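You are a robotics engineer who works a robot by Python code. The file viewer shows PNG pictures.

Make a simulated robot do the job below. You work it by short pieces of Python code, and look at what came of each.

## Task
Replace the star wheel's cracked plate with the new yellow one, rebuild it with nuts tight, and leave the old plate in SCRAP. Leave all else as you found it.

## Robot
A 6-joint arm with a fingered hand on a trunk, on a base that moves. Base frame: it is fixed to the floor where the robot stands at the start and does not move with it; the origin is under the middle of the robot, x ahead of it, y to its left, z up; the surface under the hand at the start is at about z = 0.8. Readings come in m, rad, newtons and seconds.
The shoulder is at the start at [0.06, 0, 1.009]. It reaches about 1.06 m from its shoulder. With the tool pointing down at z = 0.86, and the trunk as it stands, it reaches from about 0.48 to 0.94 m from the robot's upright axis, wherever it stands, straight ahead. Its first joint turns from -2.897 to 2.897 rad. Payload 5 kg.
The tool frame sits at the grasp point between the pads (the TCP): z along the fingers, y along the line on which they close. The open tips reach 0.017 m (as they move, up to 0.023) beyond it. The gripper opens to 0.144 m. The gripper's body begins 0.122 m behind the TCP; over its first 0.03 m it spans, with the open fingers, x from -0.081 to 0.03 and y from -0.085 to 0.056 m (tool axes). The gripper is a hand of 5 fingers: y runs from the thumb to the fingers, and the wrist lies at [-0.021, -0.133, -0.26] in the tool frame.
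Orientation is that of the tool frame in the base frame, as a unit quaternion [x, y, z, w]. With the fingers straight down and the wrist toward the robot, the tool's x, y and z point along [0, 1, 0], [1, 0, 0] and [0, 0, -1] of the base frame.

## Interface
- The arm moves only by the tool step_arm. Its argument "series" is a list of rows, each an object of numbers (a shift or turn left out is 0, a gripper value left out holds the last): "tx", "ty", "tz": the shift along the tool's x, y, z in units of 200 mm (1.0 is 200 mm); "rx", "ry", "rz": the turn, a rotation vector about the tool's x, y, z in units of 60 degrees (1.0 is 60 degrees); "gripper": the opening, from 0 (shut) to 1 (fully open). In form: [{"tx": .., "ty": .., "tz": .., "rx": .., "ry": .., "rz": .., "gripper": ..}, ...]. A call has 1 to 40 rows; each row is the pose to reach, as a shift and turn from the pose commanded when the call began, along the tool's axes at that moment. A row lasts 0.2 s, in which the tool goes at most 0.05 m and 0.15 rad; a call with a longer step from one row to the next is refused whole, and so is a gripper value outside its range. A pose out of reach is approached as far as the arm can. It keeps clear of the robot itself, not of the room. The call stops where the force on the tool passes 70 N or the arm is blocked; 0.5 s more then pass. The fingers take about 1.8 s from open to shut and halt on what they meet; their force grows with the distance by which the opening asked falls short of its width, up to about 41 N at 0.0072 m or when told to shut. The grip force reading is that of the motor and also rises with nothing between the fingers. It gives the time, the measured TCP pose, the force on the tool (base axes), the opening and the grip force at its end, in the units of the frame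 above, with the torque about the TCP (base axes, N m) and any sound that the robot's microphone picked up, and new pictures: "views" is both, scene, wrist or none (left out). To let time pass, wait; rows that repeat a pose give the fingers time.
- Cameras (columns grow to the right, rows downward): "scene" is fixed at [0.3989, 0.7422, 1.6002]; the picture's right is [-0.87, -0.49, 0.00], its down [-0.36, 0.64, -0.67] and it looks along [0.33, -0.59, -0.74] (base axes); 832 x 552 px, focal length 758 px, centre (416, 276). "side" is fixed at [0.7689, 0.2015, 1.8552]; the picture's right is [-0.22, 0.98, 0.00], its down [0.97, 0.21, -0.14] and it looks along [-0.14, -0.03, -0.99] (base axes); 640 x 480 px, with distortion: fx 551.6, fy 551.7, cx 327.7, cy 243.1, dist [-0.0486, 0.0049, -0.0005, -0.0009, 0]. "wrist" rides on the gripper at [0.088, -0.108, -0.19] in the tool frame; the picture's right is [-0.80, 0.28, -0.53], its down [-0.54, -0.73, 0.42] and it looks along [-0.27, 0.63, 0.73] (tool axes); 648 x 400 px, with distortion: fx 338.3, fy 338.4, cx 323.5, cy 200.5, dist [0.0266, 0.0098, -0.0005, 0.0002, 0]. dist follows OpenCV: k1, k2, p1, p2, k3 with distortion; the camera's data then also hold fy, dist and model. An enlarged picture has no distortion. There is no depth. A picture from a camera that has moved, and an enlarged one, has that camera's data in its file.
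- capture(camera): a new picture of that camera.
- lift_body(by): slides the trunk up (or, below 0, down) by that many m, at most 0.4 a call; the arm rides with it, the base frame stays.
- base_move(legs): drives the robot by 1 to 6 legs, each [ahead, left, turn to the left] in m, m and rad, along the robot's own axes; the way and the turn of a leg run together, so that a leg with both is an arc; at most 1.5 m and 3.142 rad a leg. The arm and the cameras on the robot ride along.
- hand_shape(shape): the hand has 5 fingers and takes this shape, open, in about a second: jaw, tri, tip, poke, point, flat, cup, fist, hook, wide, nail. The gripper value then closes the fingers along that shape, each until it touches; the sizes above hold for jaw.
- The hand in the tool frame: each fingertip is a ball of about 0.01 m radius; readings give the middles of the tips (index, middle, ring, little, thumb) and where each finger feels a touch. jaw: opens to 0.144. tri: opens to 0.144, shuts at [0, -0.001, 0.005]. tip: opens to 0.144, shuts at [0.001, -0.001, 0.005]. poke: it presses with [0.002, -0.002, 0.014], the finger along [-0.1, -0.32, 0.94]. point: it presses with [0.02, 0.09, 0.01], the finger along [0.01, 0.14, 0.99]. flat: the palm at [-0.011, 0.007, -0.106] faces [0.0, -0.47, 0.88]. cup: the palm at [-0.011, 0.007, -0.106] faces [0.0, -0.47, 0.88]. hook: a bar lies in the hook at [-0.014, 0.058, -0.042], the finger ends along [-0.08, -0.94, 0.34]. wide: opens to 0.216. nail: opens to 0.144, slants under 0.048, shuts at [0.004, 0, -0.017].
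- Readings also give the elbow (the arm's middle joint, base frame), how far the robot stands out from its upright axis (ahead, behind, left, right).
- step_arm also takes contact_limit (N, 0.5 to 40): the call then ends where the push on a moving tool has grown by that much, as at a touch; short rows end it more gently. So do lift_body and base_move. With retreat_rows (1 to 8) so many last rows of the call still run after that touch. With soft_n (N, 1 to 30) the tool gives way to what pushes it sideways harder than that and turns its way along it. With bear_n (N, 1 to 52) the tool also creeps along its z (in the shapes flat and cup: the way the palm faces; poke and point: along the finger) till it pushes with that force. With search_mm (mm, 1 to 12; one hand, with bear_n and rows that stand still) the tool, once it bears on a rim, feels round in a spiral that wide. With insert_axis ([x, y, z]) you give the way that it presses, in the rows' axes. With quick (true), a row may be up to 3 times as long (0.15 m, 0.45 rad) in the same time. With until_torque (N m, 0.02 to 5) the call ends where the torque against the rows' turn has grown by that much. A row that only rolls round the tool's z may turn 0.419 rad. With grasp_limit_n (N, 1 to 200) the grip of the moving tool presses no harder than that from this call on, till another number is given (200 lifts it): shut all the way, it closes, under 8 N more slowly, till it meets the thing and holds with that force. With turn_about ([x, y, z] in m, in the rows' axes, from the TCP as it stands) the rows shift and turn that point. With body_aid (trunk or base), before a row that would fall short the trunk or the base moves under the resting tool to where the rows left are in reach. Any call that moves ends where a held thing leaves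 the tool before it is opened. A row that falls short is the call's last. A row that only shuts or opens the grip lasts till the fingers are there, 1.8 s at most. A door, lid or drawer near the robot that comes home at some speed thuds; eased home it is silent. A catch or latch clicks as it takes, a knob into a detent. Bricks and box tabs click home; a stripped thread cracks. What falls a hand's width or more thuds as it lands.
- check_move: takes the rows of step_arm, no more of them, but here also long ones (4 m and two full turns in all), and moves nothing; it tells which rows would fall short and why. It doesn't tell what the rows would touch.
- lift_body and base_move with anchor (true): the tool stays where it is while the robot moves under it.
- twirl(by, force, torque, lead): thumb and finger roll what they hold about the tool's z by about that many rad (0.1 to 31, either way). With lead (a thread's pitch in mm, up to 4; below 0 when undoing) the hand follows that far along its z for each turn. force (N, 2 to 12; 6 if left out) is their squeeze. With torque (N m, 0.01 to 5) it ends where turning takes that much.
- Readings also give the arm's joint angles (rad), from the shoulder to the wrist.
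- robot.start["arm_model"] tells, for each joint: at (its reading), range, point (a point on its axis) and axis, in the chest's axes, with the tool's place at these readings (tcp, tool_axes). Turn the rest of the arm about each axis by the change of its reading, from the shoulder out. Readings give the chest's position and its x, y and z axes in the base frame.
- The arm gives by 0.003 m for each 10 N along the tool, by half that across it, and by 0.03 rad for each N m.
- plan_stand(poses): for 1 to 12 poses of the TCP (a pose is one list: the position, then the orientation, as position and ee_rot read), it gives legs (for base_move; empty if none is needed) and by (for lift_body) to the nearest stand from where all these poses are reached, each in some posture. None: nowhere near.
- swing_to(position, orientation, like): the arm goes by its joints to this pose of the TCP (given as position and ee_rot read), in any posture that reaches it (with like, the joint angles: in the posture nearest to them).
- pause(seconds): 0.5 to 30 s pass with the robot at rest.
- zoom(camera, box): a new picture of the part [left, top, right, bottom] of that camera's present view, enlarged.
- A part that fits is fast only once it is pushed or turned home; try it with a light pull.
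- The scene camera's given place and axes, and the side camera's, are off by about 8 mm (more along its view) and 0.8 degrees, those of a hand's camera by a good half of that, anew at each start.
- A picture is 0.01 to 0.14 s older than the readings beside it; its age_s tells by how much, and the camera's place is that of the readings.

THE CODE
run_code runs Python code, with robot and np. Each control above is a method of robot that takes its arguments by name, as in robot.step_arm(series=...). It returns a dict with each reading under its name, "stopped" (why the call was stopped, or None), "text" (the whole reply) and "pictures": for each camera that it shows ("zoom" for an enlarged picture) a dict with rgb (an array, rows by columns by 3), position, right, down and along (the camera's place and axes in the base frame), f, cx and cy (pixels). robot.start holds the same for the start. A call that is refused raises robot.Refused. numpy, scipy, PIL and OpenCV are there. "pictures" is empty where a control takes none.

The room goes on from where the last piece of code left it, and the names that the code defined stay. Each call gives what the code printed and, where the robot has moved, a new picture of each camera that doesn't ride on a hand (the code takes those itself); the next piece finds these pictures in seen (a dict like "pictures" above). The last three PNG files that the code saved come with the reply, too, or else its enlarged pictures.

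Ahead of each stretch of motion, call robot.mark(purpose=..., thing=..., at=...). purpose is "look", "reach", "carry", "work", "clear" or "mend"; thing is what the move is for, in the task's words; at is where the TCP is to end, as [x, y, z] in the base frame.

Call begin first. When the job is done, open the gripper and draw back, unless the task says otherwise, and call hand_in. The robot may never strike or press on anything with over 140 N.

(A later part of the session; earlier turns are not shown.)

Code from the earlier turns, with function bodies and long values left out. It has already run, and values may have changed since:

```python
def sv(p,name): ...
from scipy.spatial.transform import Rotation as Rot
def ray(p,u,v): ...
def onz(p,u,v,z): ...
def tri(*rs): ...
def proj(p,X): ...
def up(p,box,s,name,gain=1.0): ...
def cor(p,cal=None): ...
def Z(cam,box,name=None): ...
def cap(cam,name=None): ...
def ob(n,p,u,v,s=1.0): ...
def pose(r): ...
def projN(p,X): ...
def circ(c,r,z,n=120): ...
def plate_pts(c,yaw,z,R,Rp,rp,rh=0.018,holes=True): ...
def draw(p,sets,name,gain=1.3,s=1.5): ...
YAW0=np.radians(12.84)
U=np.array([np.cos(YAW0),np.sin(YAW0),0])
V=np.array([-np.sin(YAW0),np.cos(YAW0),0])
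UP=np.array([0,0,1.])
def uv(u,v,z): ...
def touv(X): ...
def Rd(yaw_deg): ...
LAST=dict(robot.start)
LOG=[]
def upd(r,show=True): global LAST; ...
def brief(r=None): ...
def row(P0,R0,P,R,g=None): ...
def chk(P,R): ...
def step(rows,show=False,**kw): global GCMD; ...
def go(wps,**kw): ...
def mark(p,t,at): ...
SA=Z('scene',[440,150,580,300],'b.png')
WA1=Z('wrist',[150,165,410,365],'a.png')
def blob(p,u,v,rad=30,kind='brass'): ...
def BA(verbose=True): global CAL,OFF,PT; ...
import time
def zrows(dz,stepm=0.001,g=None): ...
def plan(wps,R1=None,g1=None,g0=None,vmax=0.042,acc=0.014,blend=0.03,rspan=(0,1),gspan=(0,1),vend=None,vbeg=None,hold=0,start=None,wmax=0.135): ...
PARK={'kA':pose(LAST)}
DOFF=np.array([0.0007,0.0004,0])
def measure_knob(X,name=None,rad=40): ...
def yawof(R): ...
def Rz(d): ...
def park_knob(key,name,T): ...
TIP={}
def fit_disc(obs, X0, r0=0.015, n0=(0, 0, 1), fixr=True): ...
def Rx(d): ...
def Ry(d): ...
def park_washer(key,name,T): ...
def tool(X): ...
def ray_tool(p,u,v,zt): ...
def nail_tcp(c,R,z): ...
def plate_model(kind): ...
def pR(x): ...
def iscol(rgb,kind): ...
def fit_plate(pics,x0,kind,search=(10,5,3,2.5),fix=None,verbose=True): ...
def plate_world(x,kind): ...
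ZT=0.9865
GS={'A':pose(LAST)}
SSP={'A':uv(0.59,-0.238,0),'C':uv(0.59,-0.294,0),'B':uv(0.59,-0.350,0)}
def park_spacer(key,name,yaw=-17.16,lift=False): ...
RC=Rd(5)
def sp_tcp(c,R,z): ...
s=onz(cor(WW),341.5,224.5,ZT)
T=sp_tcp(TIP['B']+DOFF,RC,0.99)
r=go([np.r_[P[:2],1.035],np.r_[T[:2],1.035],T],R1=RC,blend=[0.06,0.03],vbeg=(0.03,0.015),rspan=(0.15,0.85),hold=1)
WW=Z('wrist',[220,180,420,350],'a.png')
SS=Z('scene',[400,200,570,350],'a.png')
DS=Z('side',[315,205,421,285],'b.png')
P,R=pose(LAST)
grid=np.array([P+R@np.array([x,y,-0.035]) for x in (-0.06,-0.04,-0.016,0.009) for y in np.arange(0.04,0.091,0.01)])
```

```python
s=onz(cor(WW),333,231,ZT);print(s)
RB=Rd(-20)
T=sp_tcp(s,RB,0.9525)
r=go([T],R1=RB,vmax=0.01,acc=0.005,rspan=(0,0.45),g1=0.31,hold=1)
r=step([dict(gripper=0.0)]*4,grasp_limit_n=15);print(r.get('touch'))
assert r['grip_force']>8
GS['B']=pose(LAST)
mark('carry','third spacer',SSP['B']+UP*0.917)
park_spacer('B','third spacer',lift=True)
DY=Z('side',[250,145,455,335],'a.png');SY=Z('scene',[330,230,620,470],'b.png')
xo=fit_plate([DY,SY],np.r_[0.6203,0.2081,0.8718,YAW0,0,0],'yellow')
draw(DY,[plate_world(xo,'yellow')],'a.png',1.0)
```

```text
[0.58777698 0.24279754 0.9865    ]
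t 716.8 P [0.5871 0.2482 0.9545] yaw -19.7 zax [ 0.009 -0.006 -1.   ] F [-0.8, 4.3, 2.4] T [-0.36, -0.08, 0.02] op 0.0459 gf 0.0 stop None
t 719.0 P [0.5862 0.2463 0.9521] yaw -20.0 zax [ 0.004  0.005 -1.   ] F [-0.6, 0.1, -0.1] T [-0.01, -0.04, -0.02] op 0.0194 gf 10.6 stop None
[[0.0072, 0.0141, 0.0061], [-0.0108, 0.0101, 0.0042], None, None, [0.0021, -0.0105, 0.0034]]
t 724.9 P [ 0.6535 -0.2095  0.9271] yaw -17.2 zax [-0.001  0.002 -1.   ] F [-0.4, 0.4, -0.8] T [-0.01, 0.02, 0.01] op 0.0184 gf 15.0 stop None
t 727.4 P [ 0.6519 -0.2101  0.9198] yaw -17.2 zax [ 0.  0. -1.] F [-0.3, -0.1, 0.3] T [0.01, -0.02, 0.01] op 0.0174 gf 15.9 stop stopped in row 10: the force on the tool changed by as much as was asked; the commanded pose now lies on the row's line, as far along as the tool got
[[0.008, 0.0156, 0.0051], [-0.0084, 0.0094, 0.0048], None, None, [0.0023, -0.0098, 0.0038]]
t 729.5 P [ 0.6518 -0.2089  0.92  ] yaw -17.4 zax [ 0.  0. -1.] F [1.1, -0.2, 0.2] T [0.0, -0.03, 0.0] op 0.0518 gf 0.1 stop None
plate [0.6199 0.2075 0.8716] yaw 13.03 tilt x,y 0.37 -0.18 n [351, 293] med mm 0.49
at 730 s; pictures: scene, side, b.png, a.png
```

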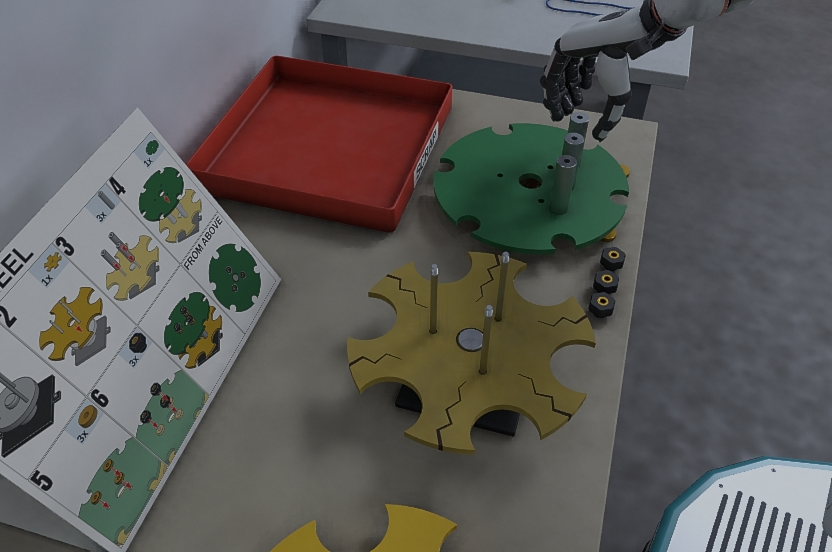

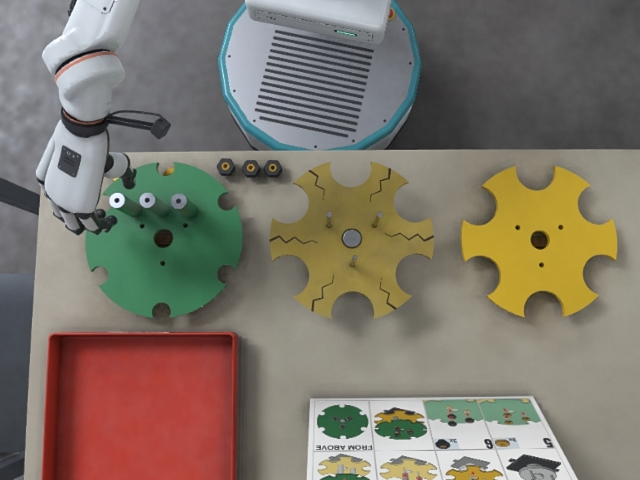

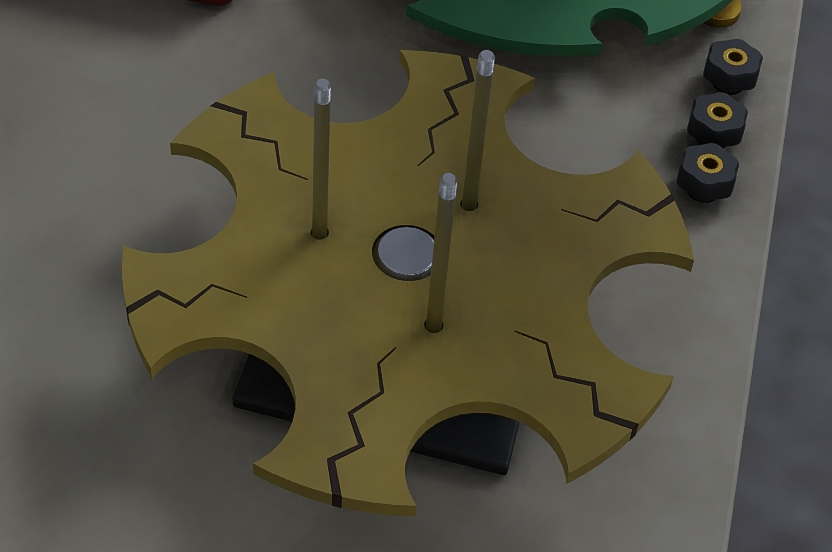

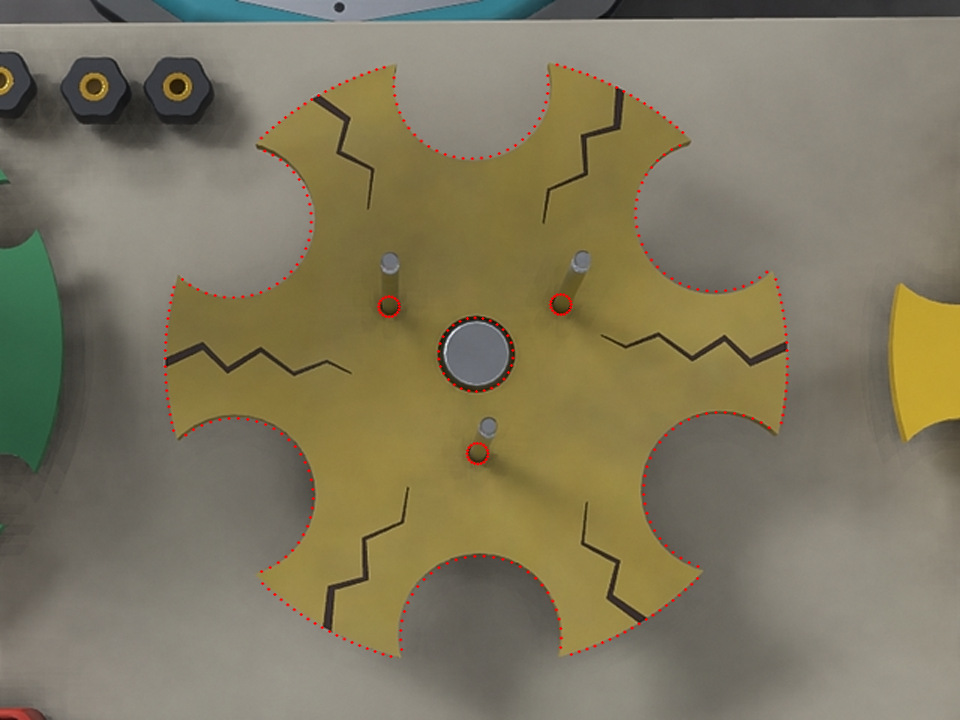

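```python
def on_tool_x(p,u,v,x,PR):
    P,R=PR;o,d=ray(cor(p),u,v);o=R.T@(o-P);d=R.T@d
    return (o+d*(x-o[0])/d[0]).round(4)
PRA=pose(LOG[1])
for n,u,v,x in [('idx tip',317,231,0),('idx DIP',267,177,0.012),('idx PIP',243,85,0.016),('th tip',513,362,0),('th DIP',541,329,0.012),('th MCP',572,216,0.018),('mid DIP',421,150,-0.003)]:
    print(n,on_tool_x(SA,u,v,x,PRA))
for n,a,b in [('th DIP',(541,329),(372,347)),('mid DIP',(421,150),(500,178)),('idx DIP',(267,177),(447,82))]:
    X,e=tri(ray(cor(SA),*a),ray(cor(WA1),*b));print(n,(PRA[1].T@(X-PRA[0])).round(4),np.round(e,4))
up(SA,(200,0,700,420),2.2,'a.png',2.5)
up(WA1,(320,0,648,398),2.5,'b.png',2.5)
DT=Z('side',[255,198,361,278],'c.png')
q=cor(DT);c=xo[:3];print([ (touv(onz(q,*p_,0.8718)-c)) for p_ in [(118,134),(121,333)]])
```

```text
idx tip [0.     0.0377 0.0051]
idx DIP [ 0.012   0.0487 -0.0167]
idx PIP [ 0.016   0.0567 -0.049 ]
th tip [-0.     -0.0392  0.0055]
th DIP [ 0.012  -0.0545 -0.0265]
th MCP [ 0.018  -0.0618 -0.0765]
mid DIP [-0.003   0.0049 -0.0453]
th DIP [ 0.0122 -0.0547 -0.0267] [0.0001 0.0001]
mid DIP [-0.005   0.0052 -0.0419] [0.0017 0.0017]
idx DIP [ 0.0095  0.0504 -0.0129] [0.001 0.001]
[array([-0.0346, -0.1407,  0.0002]), array([ 0.0266, -0.1394,  0.0002])]
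at 730 s; pictures: a.png, b.png, c.png
```

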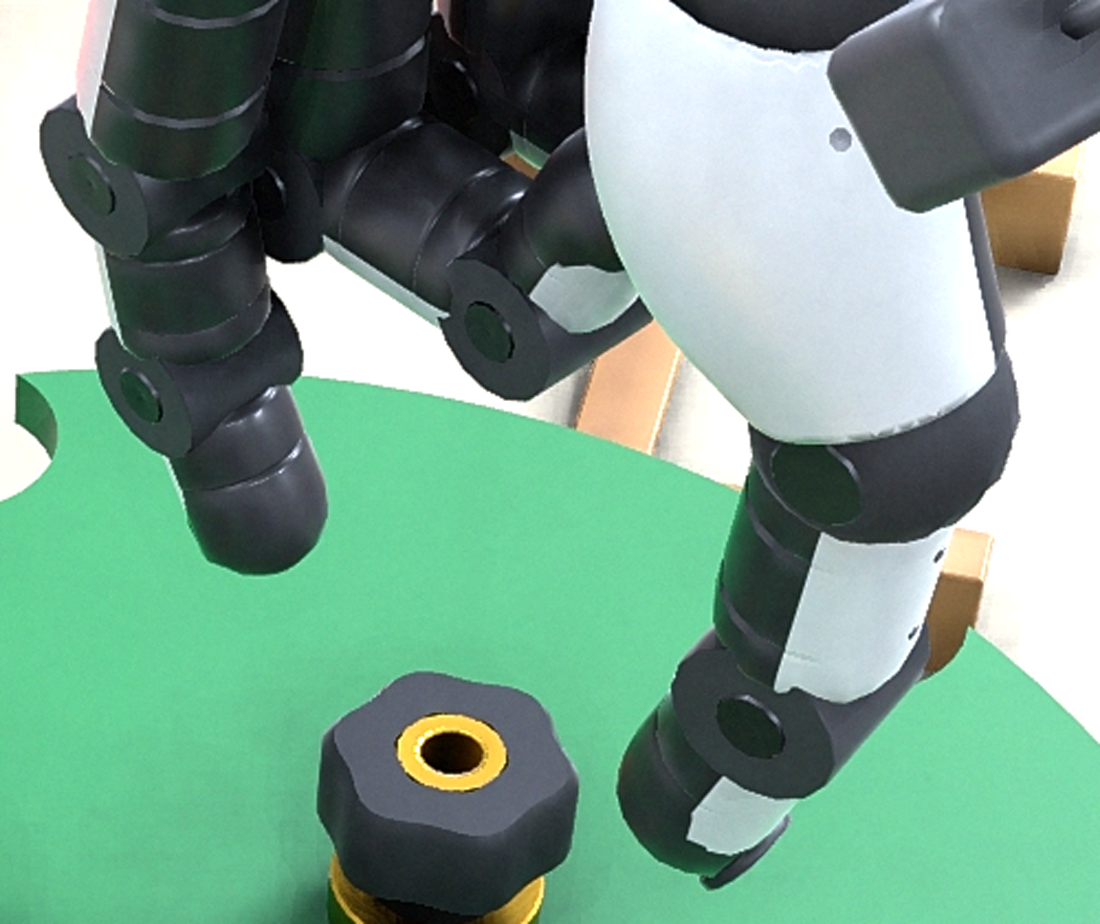

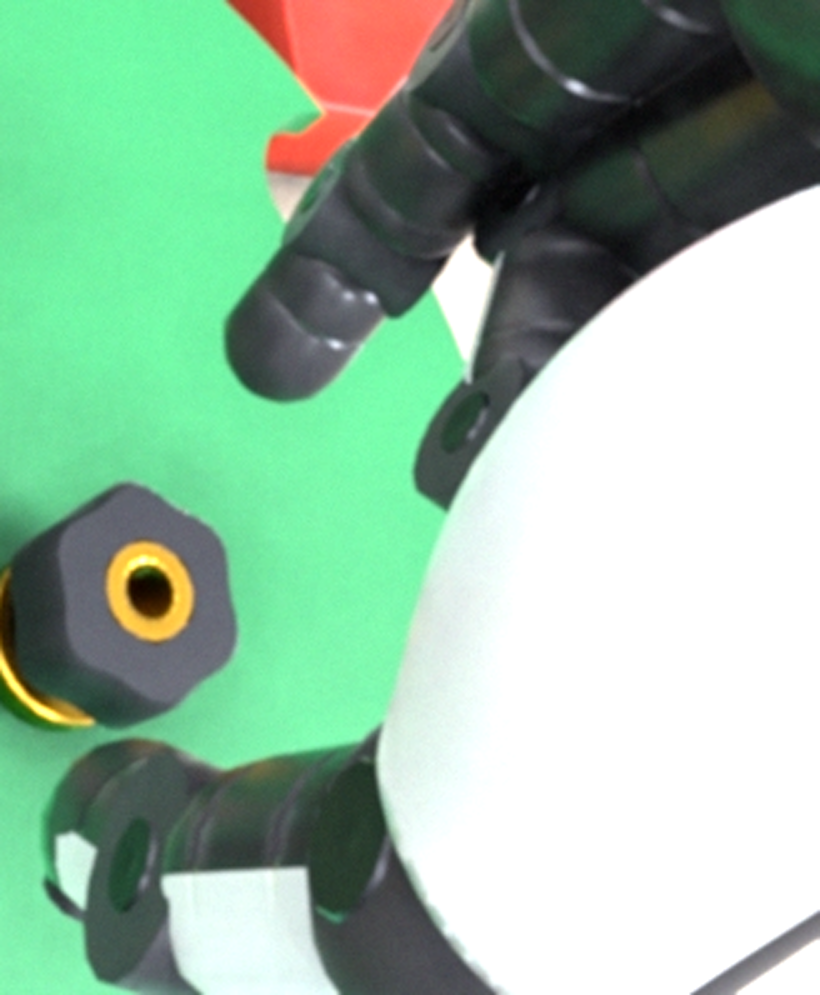

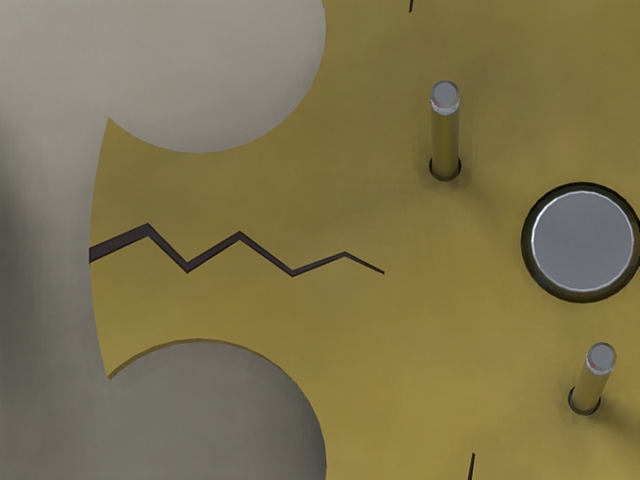

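```python
from scipy.optimize import linprog
# plate frame: a = inward (from neck), l = towards the fingers, d = down (0 at top). centre of plate at a=+0.116
EC,LC,RP=0.116,0.0668,0.039
ph=np.radians(np.linspace(-45.5,110,160))
wall=np.c_[RP*np.sin(ph),LC-RP*np.cos(ph)]
th=np.linspace(-0.262,0.262,60);tipr=np.c_[EC-0.15*np.cos(th),0.15*np.sin(th)]
def surf(sg):
    w=np.vstack([wall*[1,sg],tipr]);return np.vstack([np.c_[w,np.full(len(w),d)] for d in np.linspace(0,0.01,6)])
SF={1:surf(1),-1:surf(-1)}
FING={'i':(0.0085,0.0055,1,0.009),'m':(-0.016,0.006,1,0.009),'r':(-0.039,0.0003,1,0.009),'t':(0.0,0.004,-1,0.0098)}
def Rh(psi,beta,alpha): return Rot.from_euler('z',psi,degrees=True).as_matrix()@Ry(-beta)@Rx(alpha)
def touchf(f,O,R):
    x,z,sg,r=FING[f];S=(SF[sg]-O)@R
    ys=np.arange(0.065,0.02,-0.0002)
    for y in ys:
        sl=np.radians(25+(0.038-y)*700);ax=np.array([0,sg*np.sin(sl),-np.cos(sl)])
        c=np.array([x,sg*y,z]);t=np.clip((S-c)@ax,0,0.022);D=S-(c+t[:,None]*ax);n=np.linalg.norm(D,axis=1);j=n.argmin()
        if n[j]<r: return y,SF[sg][j],R@(D[j]/n[j])
    return None
def minmu(cs,R,W=4.75,H=41,shares=None):
    com=np.array([EC,0,0.005]);n=len(cs);lo,hi=0,3
    for _ in range(9):
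        mu=(lo+hi)/2;A=[];b=[];Ae=np.zeros((6,3*n))
        for i,(f,(y,p,nn)) in enumerate(cs.items()):
            t1=np.cross(nn,[0.3,0.2,0.9]);t1/=np.linalg.norm(t1);t2=np.cross(nn,t1)
            for a in np.linspace(0,2*np.pi,12,endpoint=False):
                rw=np.zeros(3*n);rw[3*i:3*i+3]=np.cos(a)*t1+np.sin(a)*t2-mu*nn;A.append(rw);b.append(0)
            Ae[:3,3*i:3*i+3]=np.eye(3);r=p-com;Ae[3:,3*i:3*i+3]=[[0,-r[2],r[1]],[r[2],0,-r[0]],[-r[1],r[0],0]]
        be=[0,0,-W,0,0,0];Ae=list(Ae)
        for i,f in enumerate(cs):
            if f in shares:
                rw=np.zeros(3*n);rw[3*i:3*i+3]=R[:,1];Ae.append(rw);be.append(shares[f])
        s=linprog(np.zeros(3*n),A_ub=A,b_ub=b,A_eq=Ae,b_eq=be,bounds=(None,None))
        if s.status==0: hi=mu;sol=s.x
        else: lo=mu
    return hi,(sol.reshape(-1,3) if hi<3 else None)
res=[];t0=time.time()
for beta in (0,6,12):
  for psi in (-10,0,10):
    for a0 in (0.010,0.014,0.018):
      for ringh in (0.0,0.003,0.006):
        R=Rh(psi,beta,0);dz=-ringh-(R@np.array([-0.039,0.04,0.0003]))[2]
        O=np.array([a0,0,dz]);cs={f:touchf(f,O,R) for f in 'tir'}
        if any(v is None for v in cs.values()): continue
        mu,F=minmu(cs,R,shares={'t':41,'i':-20.5})
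        res.append((round(mu,2),beta,psi,a0,ringh,[round(cs[f][0],4) for f in 'tir'],[cs[f][2].round(2).tolist() for f in 'tir'],None if F is None else F.round(0).tolist()))
res.sort(key=lambda r:r[0])
for r_ in res[:22]: print(r_)
print([r_[:5] for r_ in res if r_[1]==0][:6],time.time()-t0)
```

```text
(0.56, 0, -10, 0.01, 0.003, [np.float64(0.0382), np.float64(0.0622), np.float64(0.039)], [[0.1, 0.99, -0.07], [0.98, -0.22, -0.01], [-0.69, -0.64, 0.34]], [[16.0, 39.0, -4.0], [31.0, -26.0, -7.0], [-46.0, -13.0, 7.0]])
(0.56, 12, 0, 0.01, 0.003, [np.float64(0.039), np.float64(0.0418), np.float64(0.0478)], [[0.3, 0.95, -0.07], [0.56, -0.8, -0.21], [0.04, -0.94, 0.34]], [[-9.0, 41.0, -4.0], [5.0, -21.0, -11.0], [4.0, -21.0, 10.0]])
(0.56, 12, 0, 0.018, 0.0, [np.float64(0.0428), np.float64(0.0532), np.float64(0.0446)], [[0.58, 0.8, -0.18], [0.94, -0.31, 0.12], [-0.69, -0.73, 0.0]], [[4.0, 41.0, -9.0], [61.0, -21.0, -3.0], [-65.0, -21.0, 7.0]])
(0.57, 0, -10, 0.01, 0.0, [np.float64(0.0382), np.float64(0.062), np.float64(0.0396)], [[0.1, 0.99, 0.03], [0.98, -0.21, -0.01], [-0.71, -0.71, 0.0]], [[15.0, 39.0, -5.0], [30.0, -26.0, -5.0], [-45.0, -13.0, 5.0]])
(0.57, 12, 0, 0.01, 0.0, [np.float64(0.0388), np.float64(0.041), np.float64(0.0484)], [[0.3, 0.94, -0.18], [0.55, -0.8, -0.23], [0.04, -1.0, 0.0]], [[-9.0, 41.0, -5.0], [6.0, -21.0, -10.0], [3.0, -21.0, 10.0]])
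(0.59, 12, 0, 0.01, 0.006, [np.float64(0.039), np.float64(0.042), np.float64(0.046)], [[0.3, 0.95, 0.03], [0.57, -0.82, -0.11], [0.04, -0.74, 0.68]], [[-9.0, 41.0, -3.0], [5.0, -21.0, -11.0], [4.0, -21.0, 10.0]])
(0.6, 12, -10, 0.018, 0.006, [np.float64(0.04), np.float64(0.065), np.float64(0.0316)], [[0.32, 0.95, 0.03], [0.81, -0.57, 0.14], [-0.32, -0.67, 0.67]], [[8.0, 40.0, -9.0], [14.0, -23.0, -5.0], [-22.0, -17.0, 10.0]])
(0.62, 6, 0, 0.01, 0.003, [np.float64(0.039), np.float64(0.0426), np.float64(0.0478)], [[0.33, 0.94, -0.08], [0.6, -0.79, 0.1], [0.11, -0.93, 0.34]], [[-10.0, 41.0, -2.0], [14.0, -21.0, -10.0], [-5.0, -21.0, 8.0]])
(0.62, 6, 0, 0.01, 0.006, [np.float64(0.0392), np.float64(0.0426), np.float64(0.046)], [[0.32, 0.95, 0.02], [0.61, -0.8, -0.02], [0.11, -0.73, 0.67]], [[-9.0, 41.0, -2.0], [9.0, -21.0, -11.0], [1.0, -21.0, 9.0]])
(0.63, 6, -10, 0.01, 0.0, [np.float64(0.0382), np.float64(0.065), np.float64(0.0394)], [[0.07, 1.0, 0.03], [0.98, -0.14, 0.11], [-0.73, -0.69, 0.0]], [[20.0, 38.0, -9.0], [34.0, -27.0, -4.0], [-54.0, -11.0, 8.0]])
(0.63, 6, 0, 0.01, 0.0, [np.float64(0.0392), np.float64(0.0426), np.float64(0.0484)], [[0.32, 0.95, 0.02], [0.61, -0.8, -0.02], [0.11, -0.99, 0.0]], [[-9.0, 41.0, -4.0], [7.0, -21.0, -10.0], [2.0, -21.0, 10.0]])
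(0.63, 12, 0, 0.018, 0.003, [np.float64(0.043), np.float64(0.052), np.float64(0.0438)], [[0.58, 0.81, -0.08], [0.92, -0.38, 0.09], [-0.64, -0.69, 0.34]], [[3.0, 41.0, -8.0], [63.0, -21.0, -4.0], [-66.0, -21.0, 7.0]])
(0.65, 0, 0, 0.01, 0.003, [np.float64(0.0392), np.float64(0.043), np.float64(0.0478)], [[0.35, 0.94, -0.07], [0.6, -0.8, -0.02], [0.13, -0.93, 0.34]], [[-10.0, 41.0, -2.0], [10.0, -20.0, -12.0], [-0.0, -20.0, 8.0]])
(0.66, 0, 0, 0.018, 0.0, [np.float64(0.0436), np.float64(0.0526), np.float64(0.0452)], [[0.6, 0.8, 0.03], [0.89, -0.45, 0.09], [-0.71, -0.7, 0.0]], [[2.0, 41.0, -3.0], [106.0, -20.0, 2.0], [-108.0, -20.0, -4.0]])
(0.67, 0, 0, 0.01, 0.0, [np.float64(0.0392), np.float64(0.043), np.float64(0.0482)], [[0.35, 0.94, 0.03], [0.6, -0.8, 0.09], [0.13, -0.99, 0.0]], [[-10.0, 41.0, -3.0], [11.0, -20.0, -11.0], [-1.0, -20.0, 9.0]])
(0.69, 6, -10, 0.01, 0.003, [np.float64(0.0382), np.float64(0.065), np.float64(0.0388)], [[0.07, 0.99, -0.08], [0.99, -0.1, 0.11], [-0.66, -0.67, 0.34]], [[21.0, 38.0, -7.0], [34.0, -27.0, -6.0], [-55.0, -11.0, 8.0]])
(0.71, 6, 0, 0.018, 0.0, [np.float64(0.0434), np.float64(0.0516), np.float64(0.045)], [[0.59, 0.81, 0.03], [0.85, -0.53, -0.02], [-0.68, -0.73, 0.0]], [[0.0, 41.0, -3.0], [101.0, -21.0, 8.0], [-101.0, -21.0, -10.0]])
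(0.72, 12, -10, 0.01, 0.0, [np.float64(0.0382), np.float64(0.065), np.float64(0.039)], [[0.11, 0.98, -0.18], [0.97, -0.12, 0.21], [-0.68, -0.73, 0.0]], [[21.0, 38.0, -10.0], [32.0, -26.0, -3.0], [-53.0, -12.0, 8.0]])
(0.73, 0, 0, 0.018, 0.003, [np.float64(0.0436), np.float64(0.0526), np.float64(0.0446)], [[0.6, 0.8, -0.07], [0.89, -0.45, -0.02], [-0.65, -0.68, 0.33]], [[1.0, 41.0, -3.0], [87.0, -20.0, -6.0], [-87.0, -20.0, 4.0]])
(0.73, 6, -10, 0.01, 0.006, [np.float64(0.0382), np.float64(0.0598), np.float64(0.0368)], [[0.07, 1.0, 0.03], [0.96, -0.26, 0.09], [-0.51, -0.55, 0.67]], [[12.0, 39.0, -6.0], [23.0, -25.0, -7.0], [-35.0, -15.0, 9.0]])
(0.73, 12, -10, 0.01, 0.003, [np.float64(0.0384), np.float64(0.065), np.float64(0.0384)], [[0.12, 0.99, -0.07], [0.97, -0.08, 0.22], [-0.66, -0.67, 0.34]], [[23.0, 38.0, -9.0], [36.0, -27.0, -4.0], [-58.0, -11.0, 7.0]])
(0.76, 0, 0, 0.01, 0.006, [np.float64(0.039), np.float64(0.043), np.float64(0.046)], [[0.34, 0.91, 0.24], [0.6, -0.8, 0.09], [0.13, -0.73, 0.67]], [[-9.0, 41.0, -2.0], [9.0, -20.0, -12.0], [1.0, -20.0, 9.0]])
[(0.56, 0, -10, 0.01, 0.003), (0.57, 0, -10, 0.01, 0.0), (0.65, 0, 0, 0.01, 0.003), (0.66, 0, 0, 0.018, 0.0), (0.67, 0, 0, 0.01, 0.0), (0.73, 0, 0, 0.018, 0.003)] 5.478528022766113
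at 730 s; pictures: none, as the robot has not moved
```

```python
def tooth_pose(c,yaw_deg,ztop,a0=0.0125,beta=9,ringh=0.004):
    R0_=Rd(yaw_deg);R=R0_@Ry(-beta)
    X=np.array([c[0],c[1],0])+R0_[:,0]*(a0-EC)
    X[2]=ztop+ringh-(R@np.array([-0.039,0.04,0.0003]))[2]
    return X,R
TO,RO=tooth_pose(xo[:2]+[0.0012,0.0005],12.9,0.8705);print(TO,touv(TO))
P,R=pose(LAST)
mark('reach','cracked plate',TO)
r=go([np.r_[P[:2],0.99],np.r_[TO[:2],0.985],np.r_[TO[:2],0.897]],R1=RO,blend=[0.035,0.06],vbeg=(0.03,0.015),rspan=(0.15,0.75),g1=0.64,gspan=(0.2,0.7),hold=1)
print(r['fingertips'])
WO=cap('wrist','a.png')
xw=fit_plate([WO],np.r_[xo[:2],0.8705,YAW0,0,0],'yellow',search=(4,3,2),fix=[2,4,5])
P,R=pose(LAST);tips=P+np.array(r['fingertips'])@R.T;tips[:,2]-=P[2]-TO[2]
draw(WO,[plate_world(xw,'yellow'),tips],'a.png',1.3,2)
SY=Z('scene',[400,190,600,370],'b.png')
```

```text
[0.64425501 0.10714598 0.86869536] [ 0.652  -0.0387  0.8687]
t 733.6 P [0.6443 0.1064 0.897 ] yaw 13.0 zax [ 0.04  -0.149 -0.988] F [0.8, 0.0, 0.3] T [-0.03, 0.0, 0.0] op 0.0904 gf 0.1 stop None
[[0.0091, 0.0559, 0.0064], [-0.0162, 0.0567, 0.0055], [-0.0383, 0.0558, 0.0007], [-0.06, 0.0573, -0.0165], [-0.0012, -0.0574, 0.0047]]
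plate [0.6216 0.2083 0.8705] yaw 12.77 tilt x,y -0.00 -0.00 n [212] med mm 0.38
at 734 s; pictures: scene, side, a.png, b.png
```

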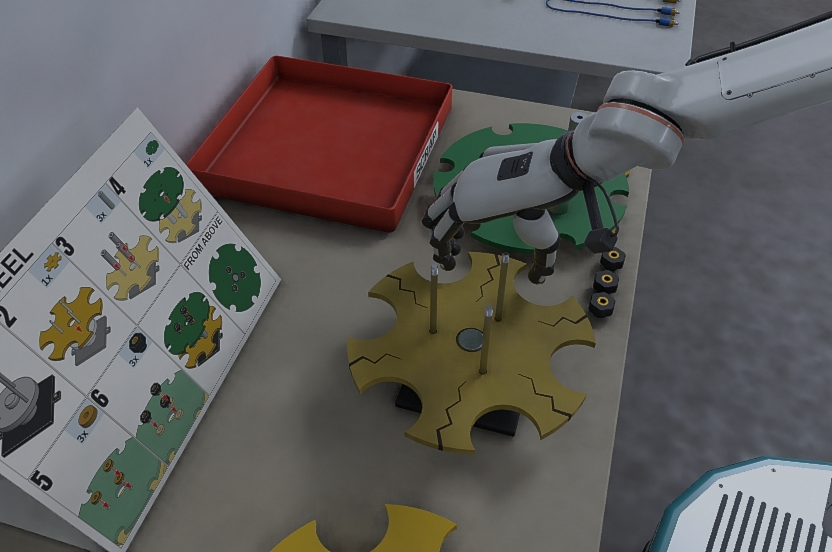

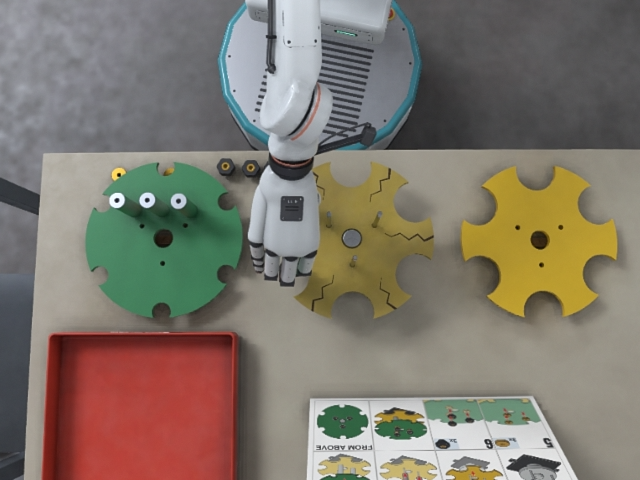

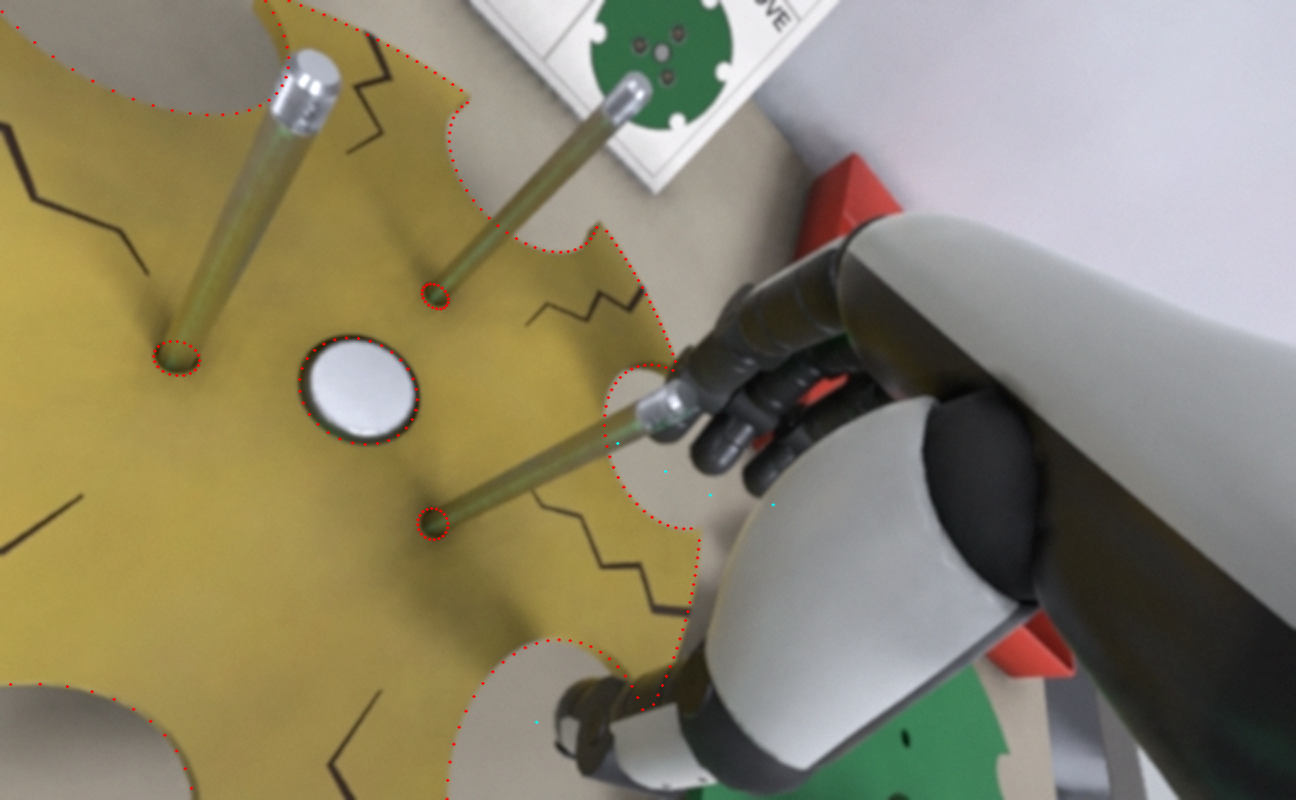

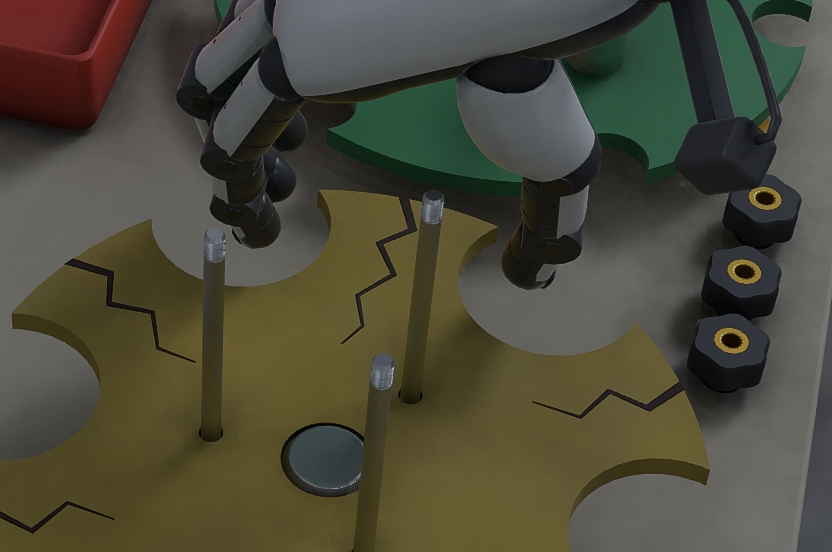

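```python
TO,RO=tooth_pose(xw[:2],12.85,0.8705,a0=0.013)
r=go([TO],R1=RO,vmax=0.005,acc=0.004,contact_limit=5);print(r.get('touch'))
assert not r['stopped']
r=step([dict(gripper=0.0)]*4,grasp_limit_n=200);print(r.get('touch'),r['fingertips'],r.get('mean force'))
def inplate(x,pts):
    P,R=pose(LAST);Rp=pR(x);out=[]
    for t in pts:
        if t is None: out.append(None);continue
        d=Rp.T@(P+R@np.array(t)-x[:3]);out.append([round(float(v)*1000,1) for v in (EC+d[1],d[0],-d[2])])
    return out
print('a,l,depth mm',inplate(xw,r['touch']),inplate(xw,r['fingertips']))
WO=Z('wrist',[220,170,440,380],'a.png')
SY=Z('scene',[420,210,570,330],'b.png')
```

```text
t 735.4 P [0.6442 0.1094 0.8684] yaw 13.0 zax [ 0.032 -0.155 -0.987] F [0.0, -0.5, -1.0] T [0.02, 0.0, -0.01] op 0.0904 gf 0.0 stop None
None
t 737.5 P [0.6447 0.1093 0.8687] yaw 13.3 zax [ 0.034 -0.156 -0.987] F [-0.5, -2.5, -0.4] T [-0.03, -0.12, 0.25] op 0.0608 gf 41.0 stop None
[[0.0125, 0.0395, 0.0054], [-0.0146, 0.0287, 0.0046], [-0.0416, 0.0374, 0.0048], None, [0.0009, -0.032, 0.0031]] [[0.0067, 0.0449, 0.0056], [-0.0146, 0.0359, 0.0049], [-0.0394, 0.0432, 0.0], [-0.06, 0.0595, -0.0167], [-0.0011, -0.0392, 0.0045]] [0.34, -0.25, -0.01]
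a,l,depth mm [[26.1, 40.0, 9.2], [-0.6, 29.5, 4.1], [-27.2, 38.4, -0.0], None, [14.4, -31.4, 4.9]] [[20.4, 45.5, 8.5], [-0.6, 36.7, 4.4], [-24.2, 44.2, -4.4], [-41.7, 60.7, -24.1], [12.2, -38.6, 5.9]]
at 738 s; pictures: scene, side, a.png, b.png
```

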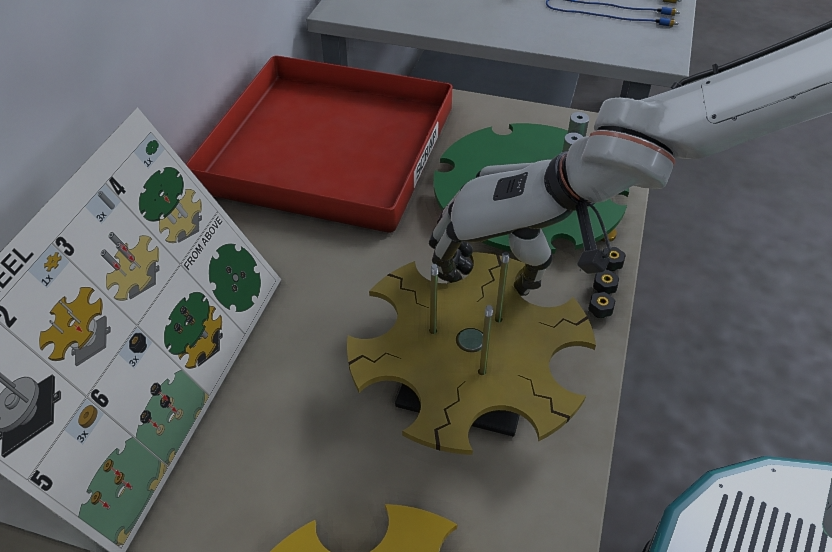

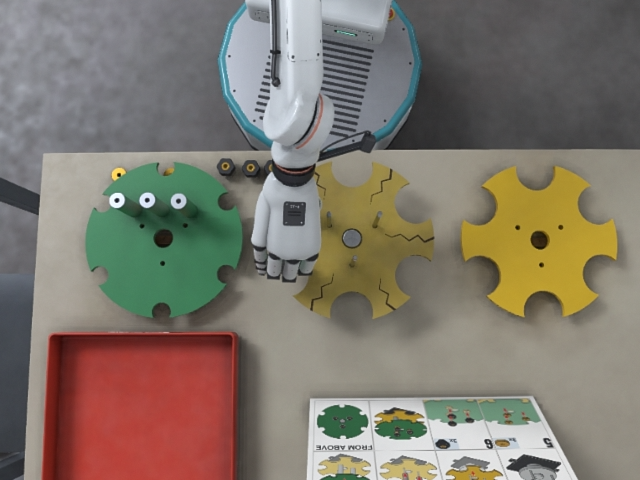

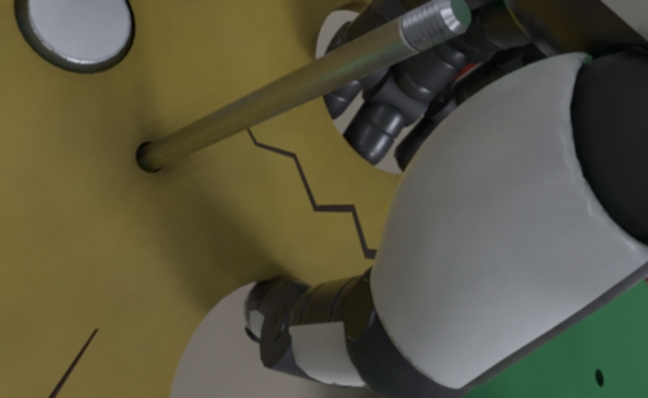

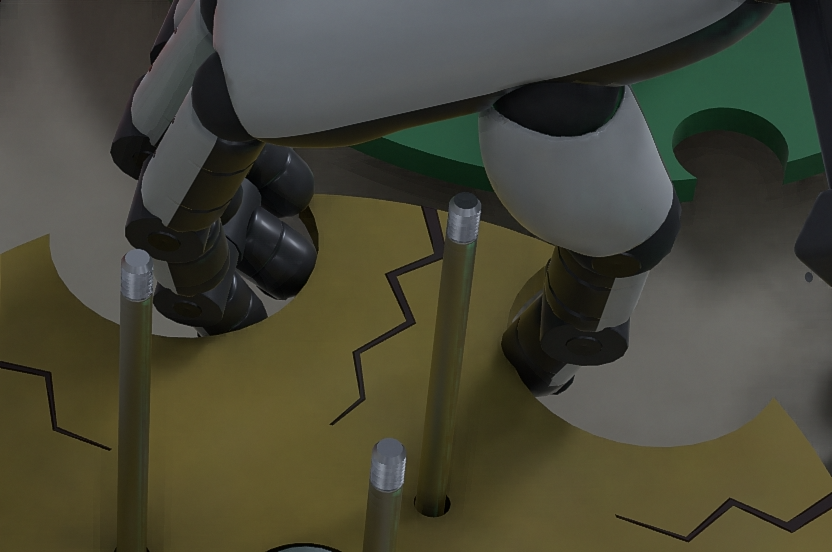

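```python
def wrench():
    F=np.array(LAST.get('mean force') or LAST['ft_force']);T=np.array(LAST['wrist_torque']);print('F uvz',touv(F).round(2),'T uvz',touv(T).round(2))
def plate_now(x0,kind,boxs=(330,200,630,470),boxd=(250,135,455,335),names=(None,None),search=(14,8,4,2.5)):
    a=Z('scene',boxs);b=Z('side',boxd);x=fit_plate([a,b],x0,kind,search=search)
    t=np.degrees(np.array([x[4],x[5],0]));print('   uv',touv(x[:3]),'rot about U %.2f V %.2f'%(t@U,t@V))
    if names[0]: draw(a,[plate_world(x,kind)],names[0])
    if names[1]: draw(b,[plate_world(x,kind)],names[1],1.0)
    return x
mark('carry','cracked plate',uv(0.915,-0.395,0.82))
P,R=pose(LAST)
r=go([P+UP*0.007],R1=R@Ry(2.5),vmax=0.002,acc=0.002,hold=3);wrench();print(r.get('touch'),r['fingertips'])
x1=plate_now(xo+[0,0,0.005,0,0,0],'yellow',names=('a.png',None))
```

```text
t 739.1 P [0.6451 0.1092 0.8754] yaw 13.2 zax [ 0.03  -0.126 -0.992] F [-0.5, -1.6, -5.1] T [-0.43, -0.18, 0.24] op 0.0543 gf 41.0 stop None
F uvz [-0.25 -1.56 -4.86] T uvz [-0.46 -0.08  0.24]
[[0.0124, 0.0383, 0.0044], [-0.0145, 0.0286, 0.0054], [-0.0396, 0.0368, 0.0054], None, [0.0011, -0.0331, 0.0035]] [[0.0066, 0.0432, 0.0059], [-0.0162, 0.0349, 0.0051], [-0.0388, 0.0413, 0.0003], [-0.0599, 0.056, -0.0154], [-0.0011, -0.0392, 0.0045]]
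plate [0.6201 0.2077 0.8736] yaw 11.59 tilt x,y -1.26 0.04 n [294, 273] med mm 0.43
   uv [0.6508 0.0647 0.8736] rot about U -1.22 V 0.32
at 739 s; pictures: scene, side, a.png
```

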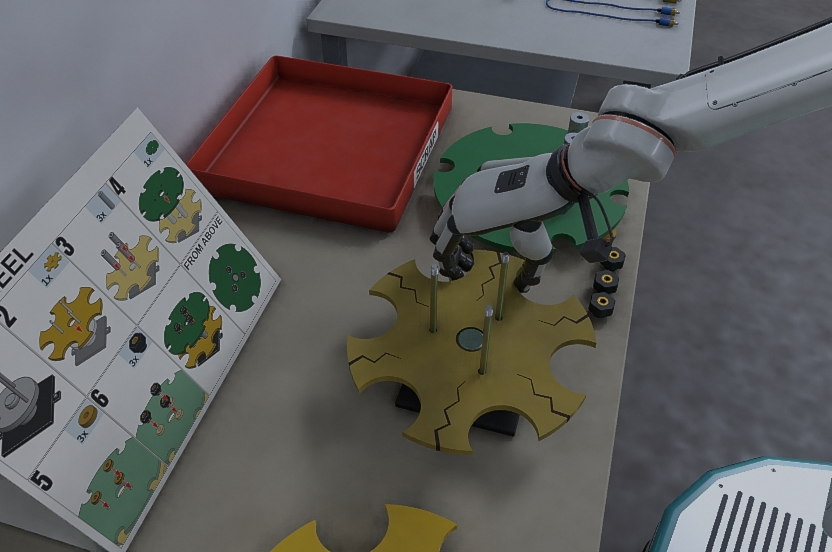

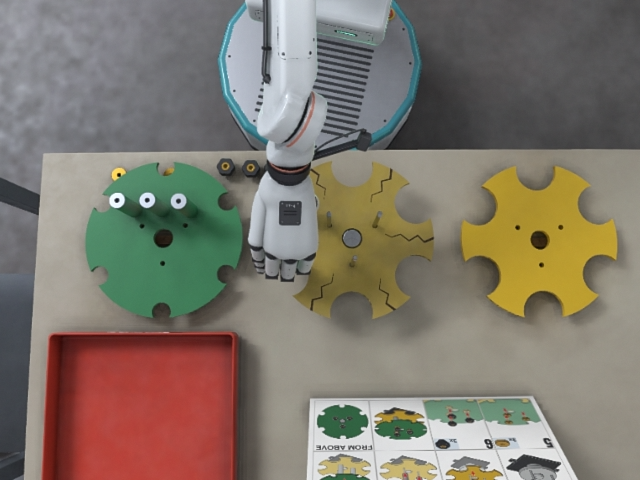

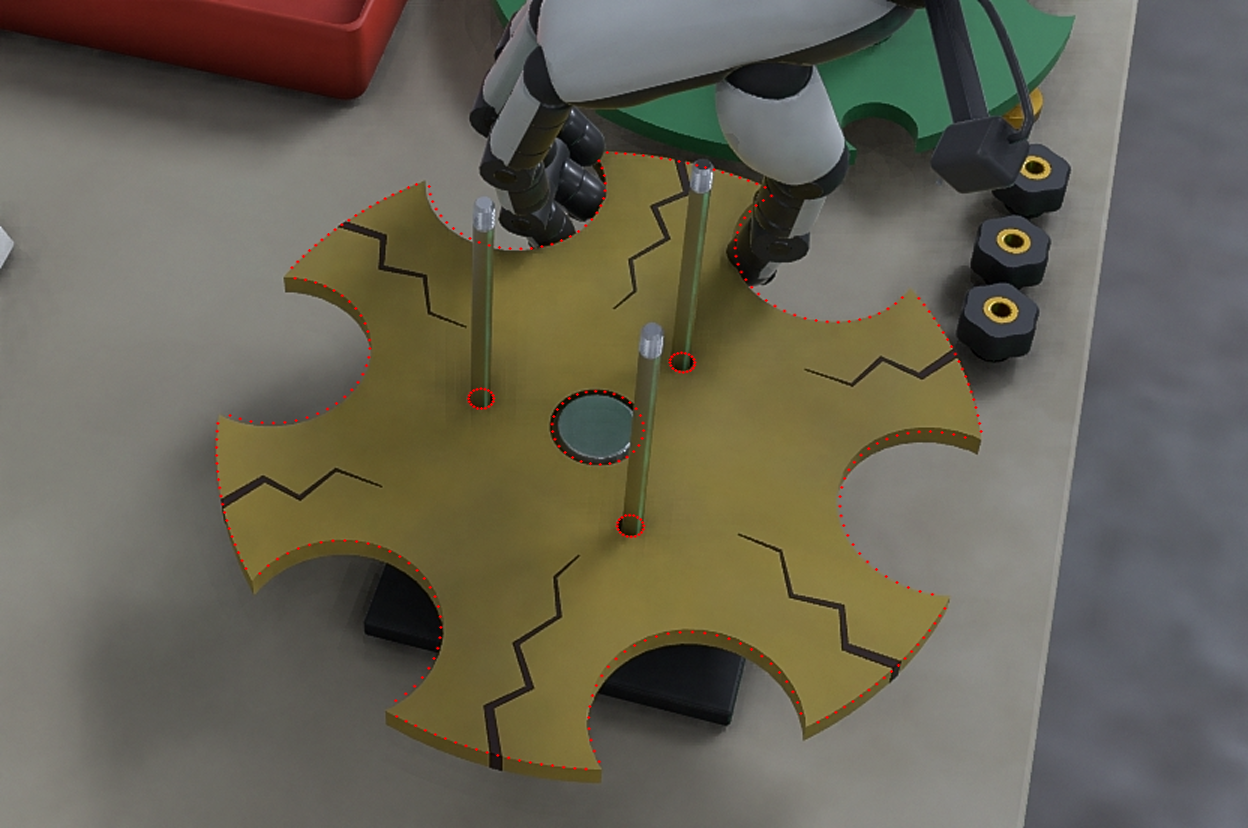

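```python
def about(C,dR,shift):
    P,R=pose(LAST);return C+dR@(P-C)+shift,dR@R
def Rax(ax,d): return Rot.from_rotvec(np.array(ax)*np.radians(d)).as_matrix()
P,R=pose(LAST)
T,R1=about(np.r_[xw[:2],0.873],Rz(1.6)@Rax(U,1.5),UP*0.04)
r=go([T],R1=R1,vmax=0.007,acc=0.003,hold=2);wrench();print(r.get('touch'))
x1=plate_now(x1+[0,0,0.04,0.015,0.02,0],'yellow',boxs=(330,180,630,450),names=('a.png',None))
```

```text
t 741.4 P [0.648  0.1093 0.9136] yaw 14.6 zax [ 0.028 -0.088 -0.996] F [-0.1, -0.1, 0.1] T [-0.01, 0.02, 0.03] op 0.0173 gf 0.0 stop stopped in row 10: the held thing left the tool; the commanded pose is now the measured one
F uvz [-0.02  0.01  0.13] T uvz [-0.01  0.02  0.03]
None
plate [0.621  0.2066 0.8985] yaw 12.39 tilt x,y -7.13 -6.52 n [45, 181] med mm 0.48
   uv [0.6514 0.0634 0.8985] rot about U -8.40 V -4.77
at 742 s; pictures: scene, side, a.png
```

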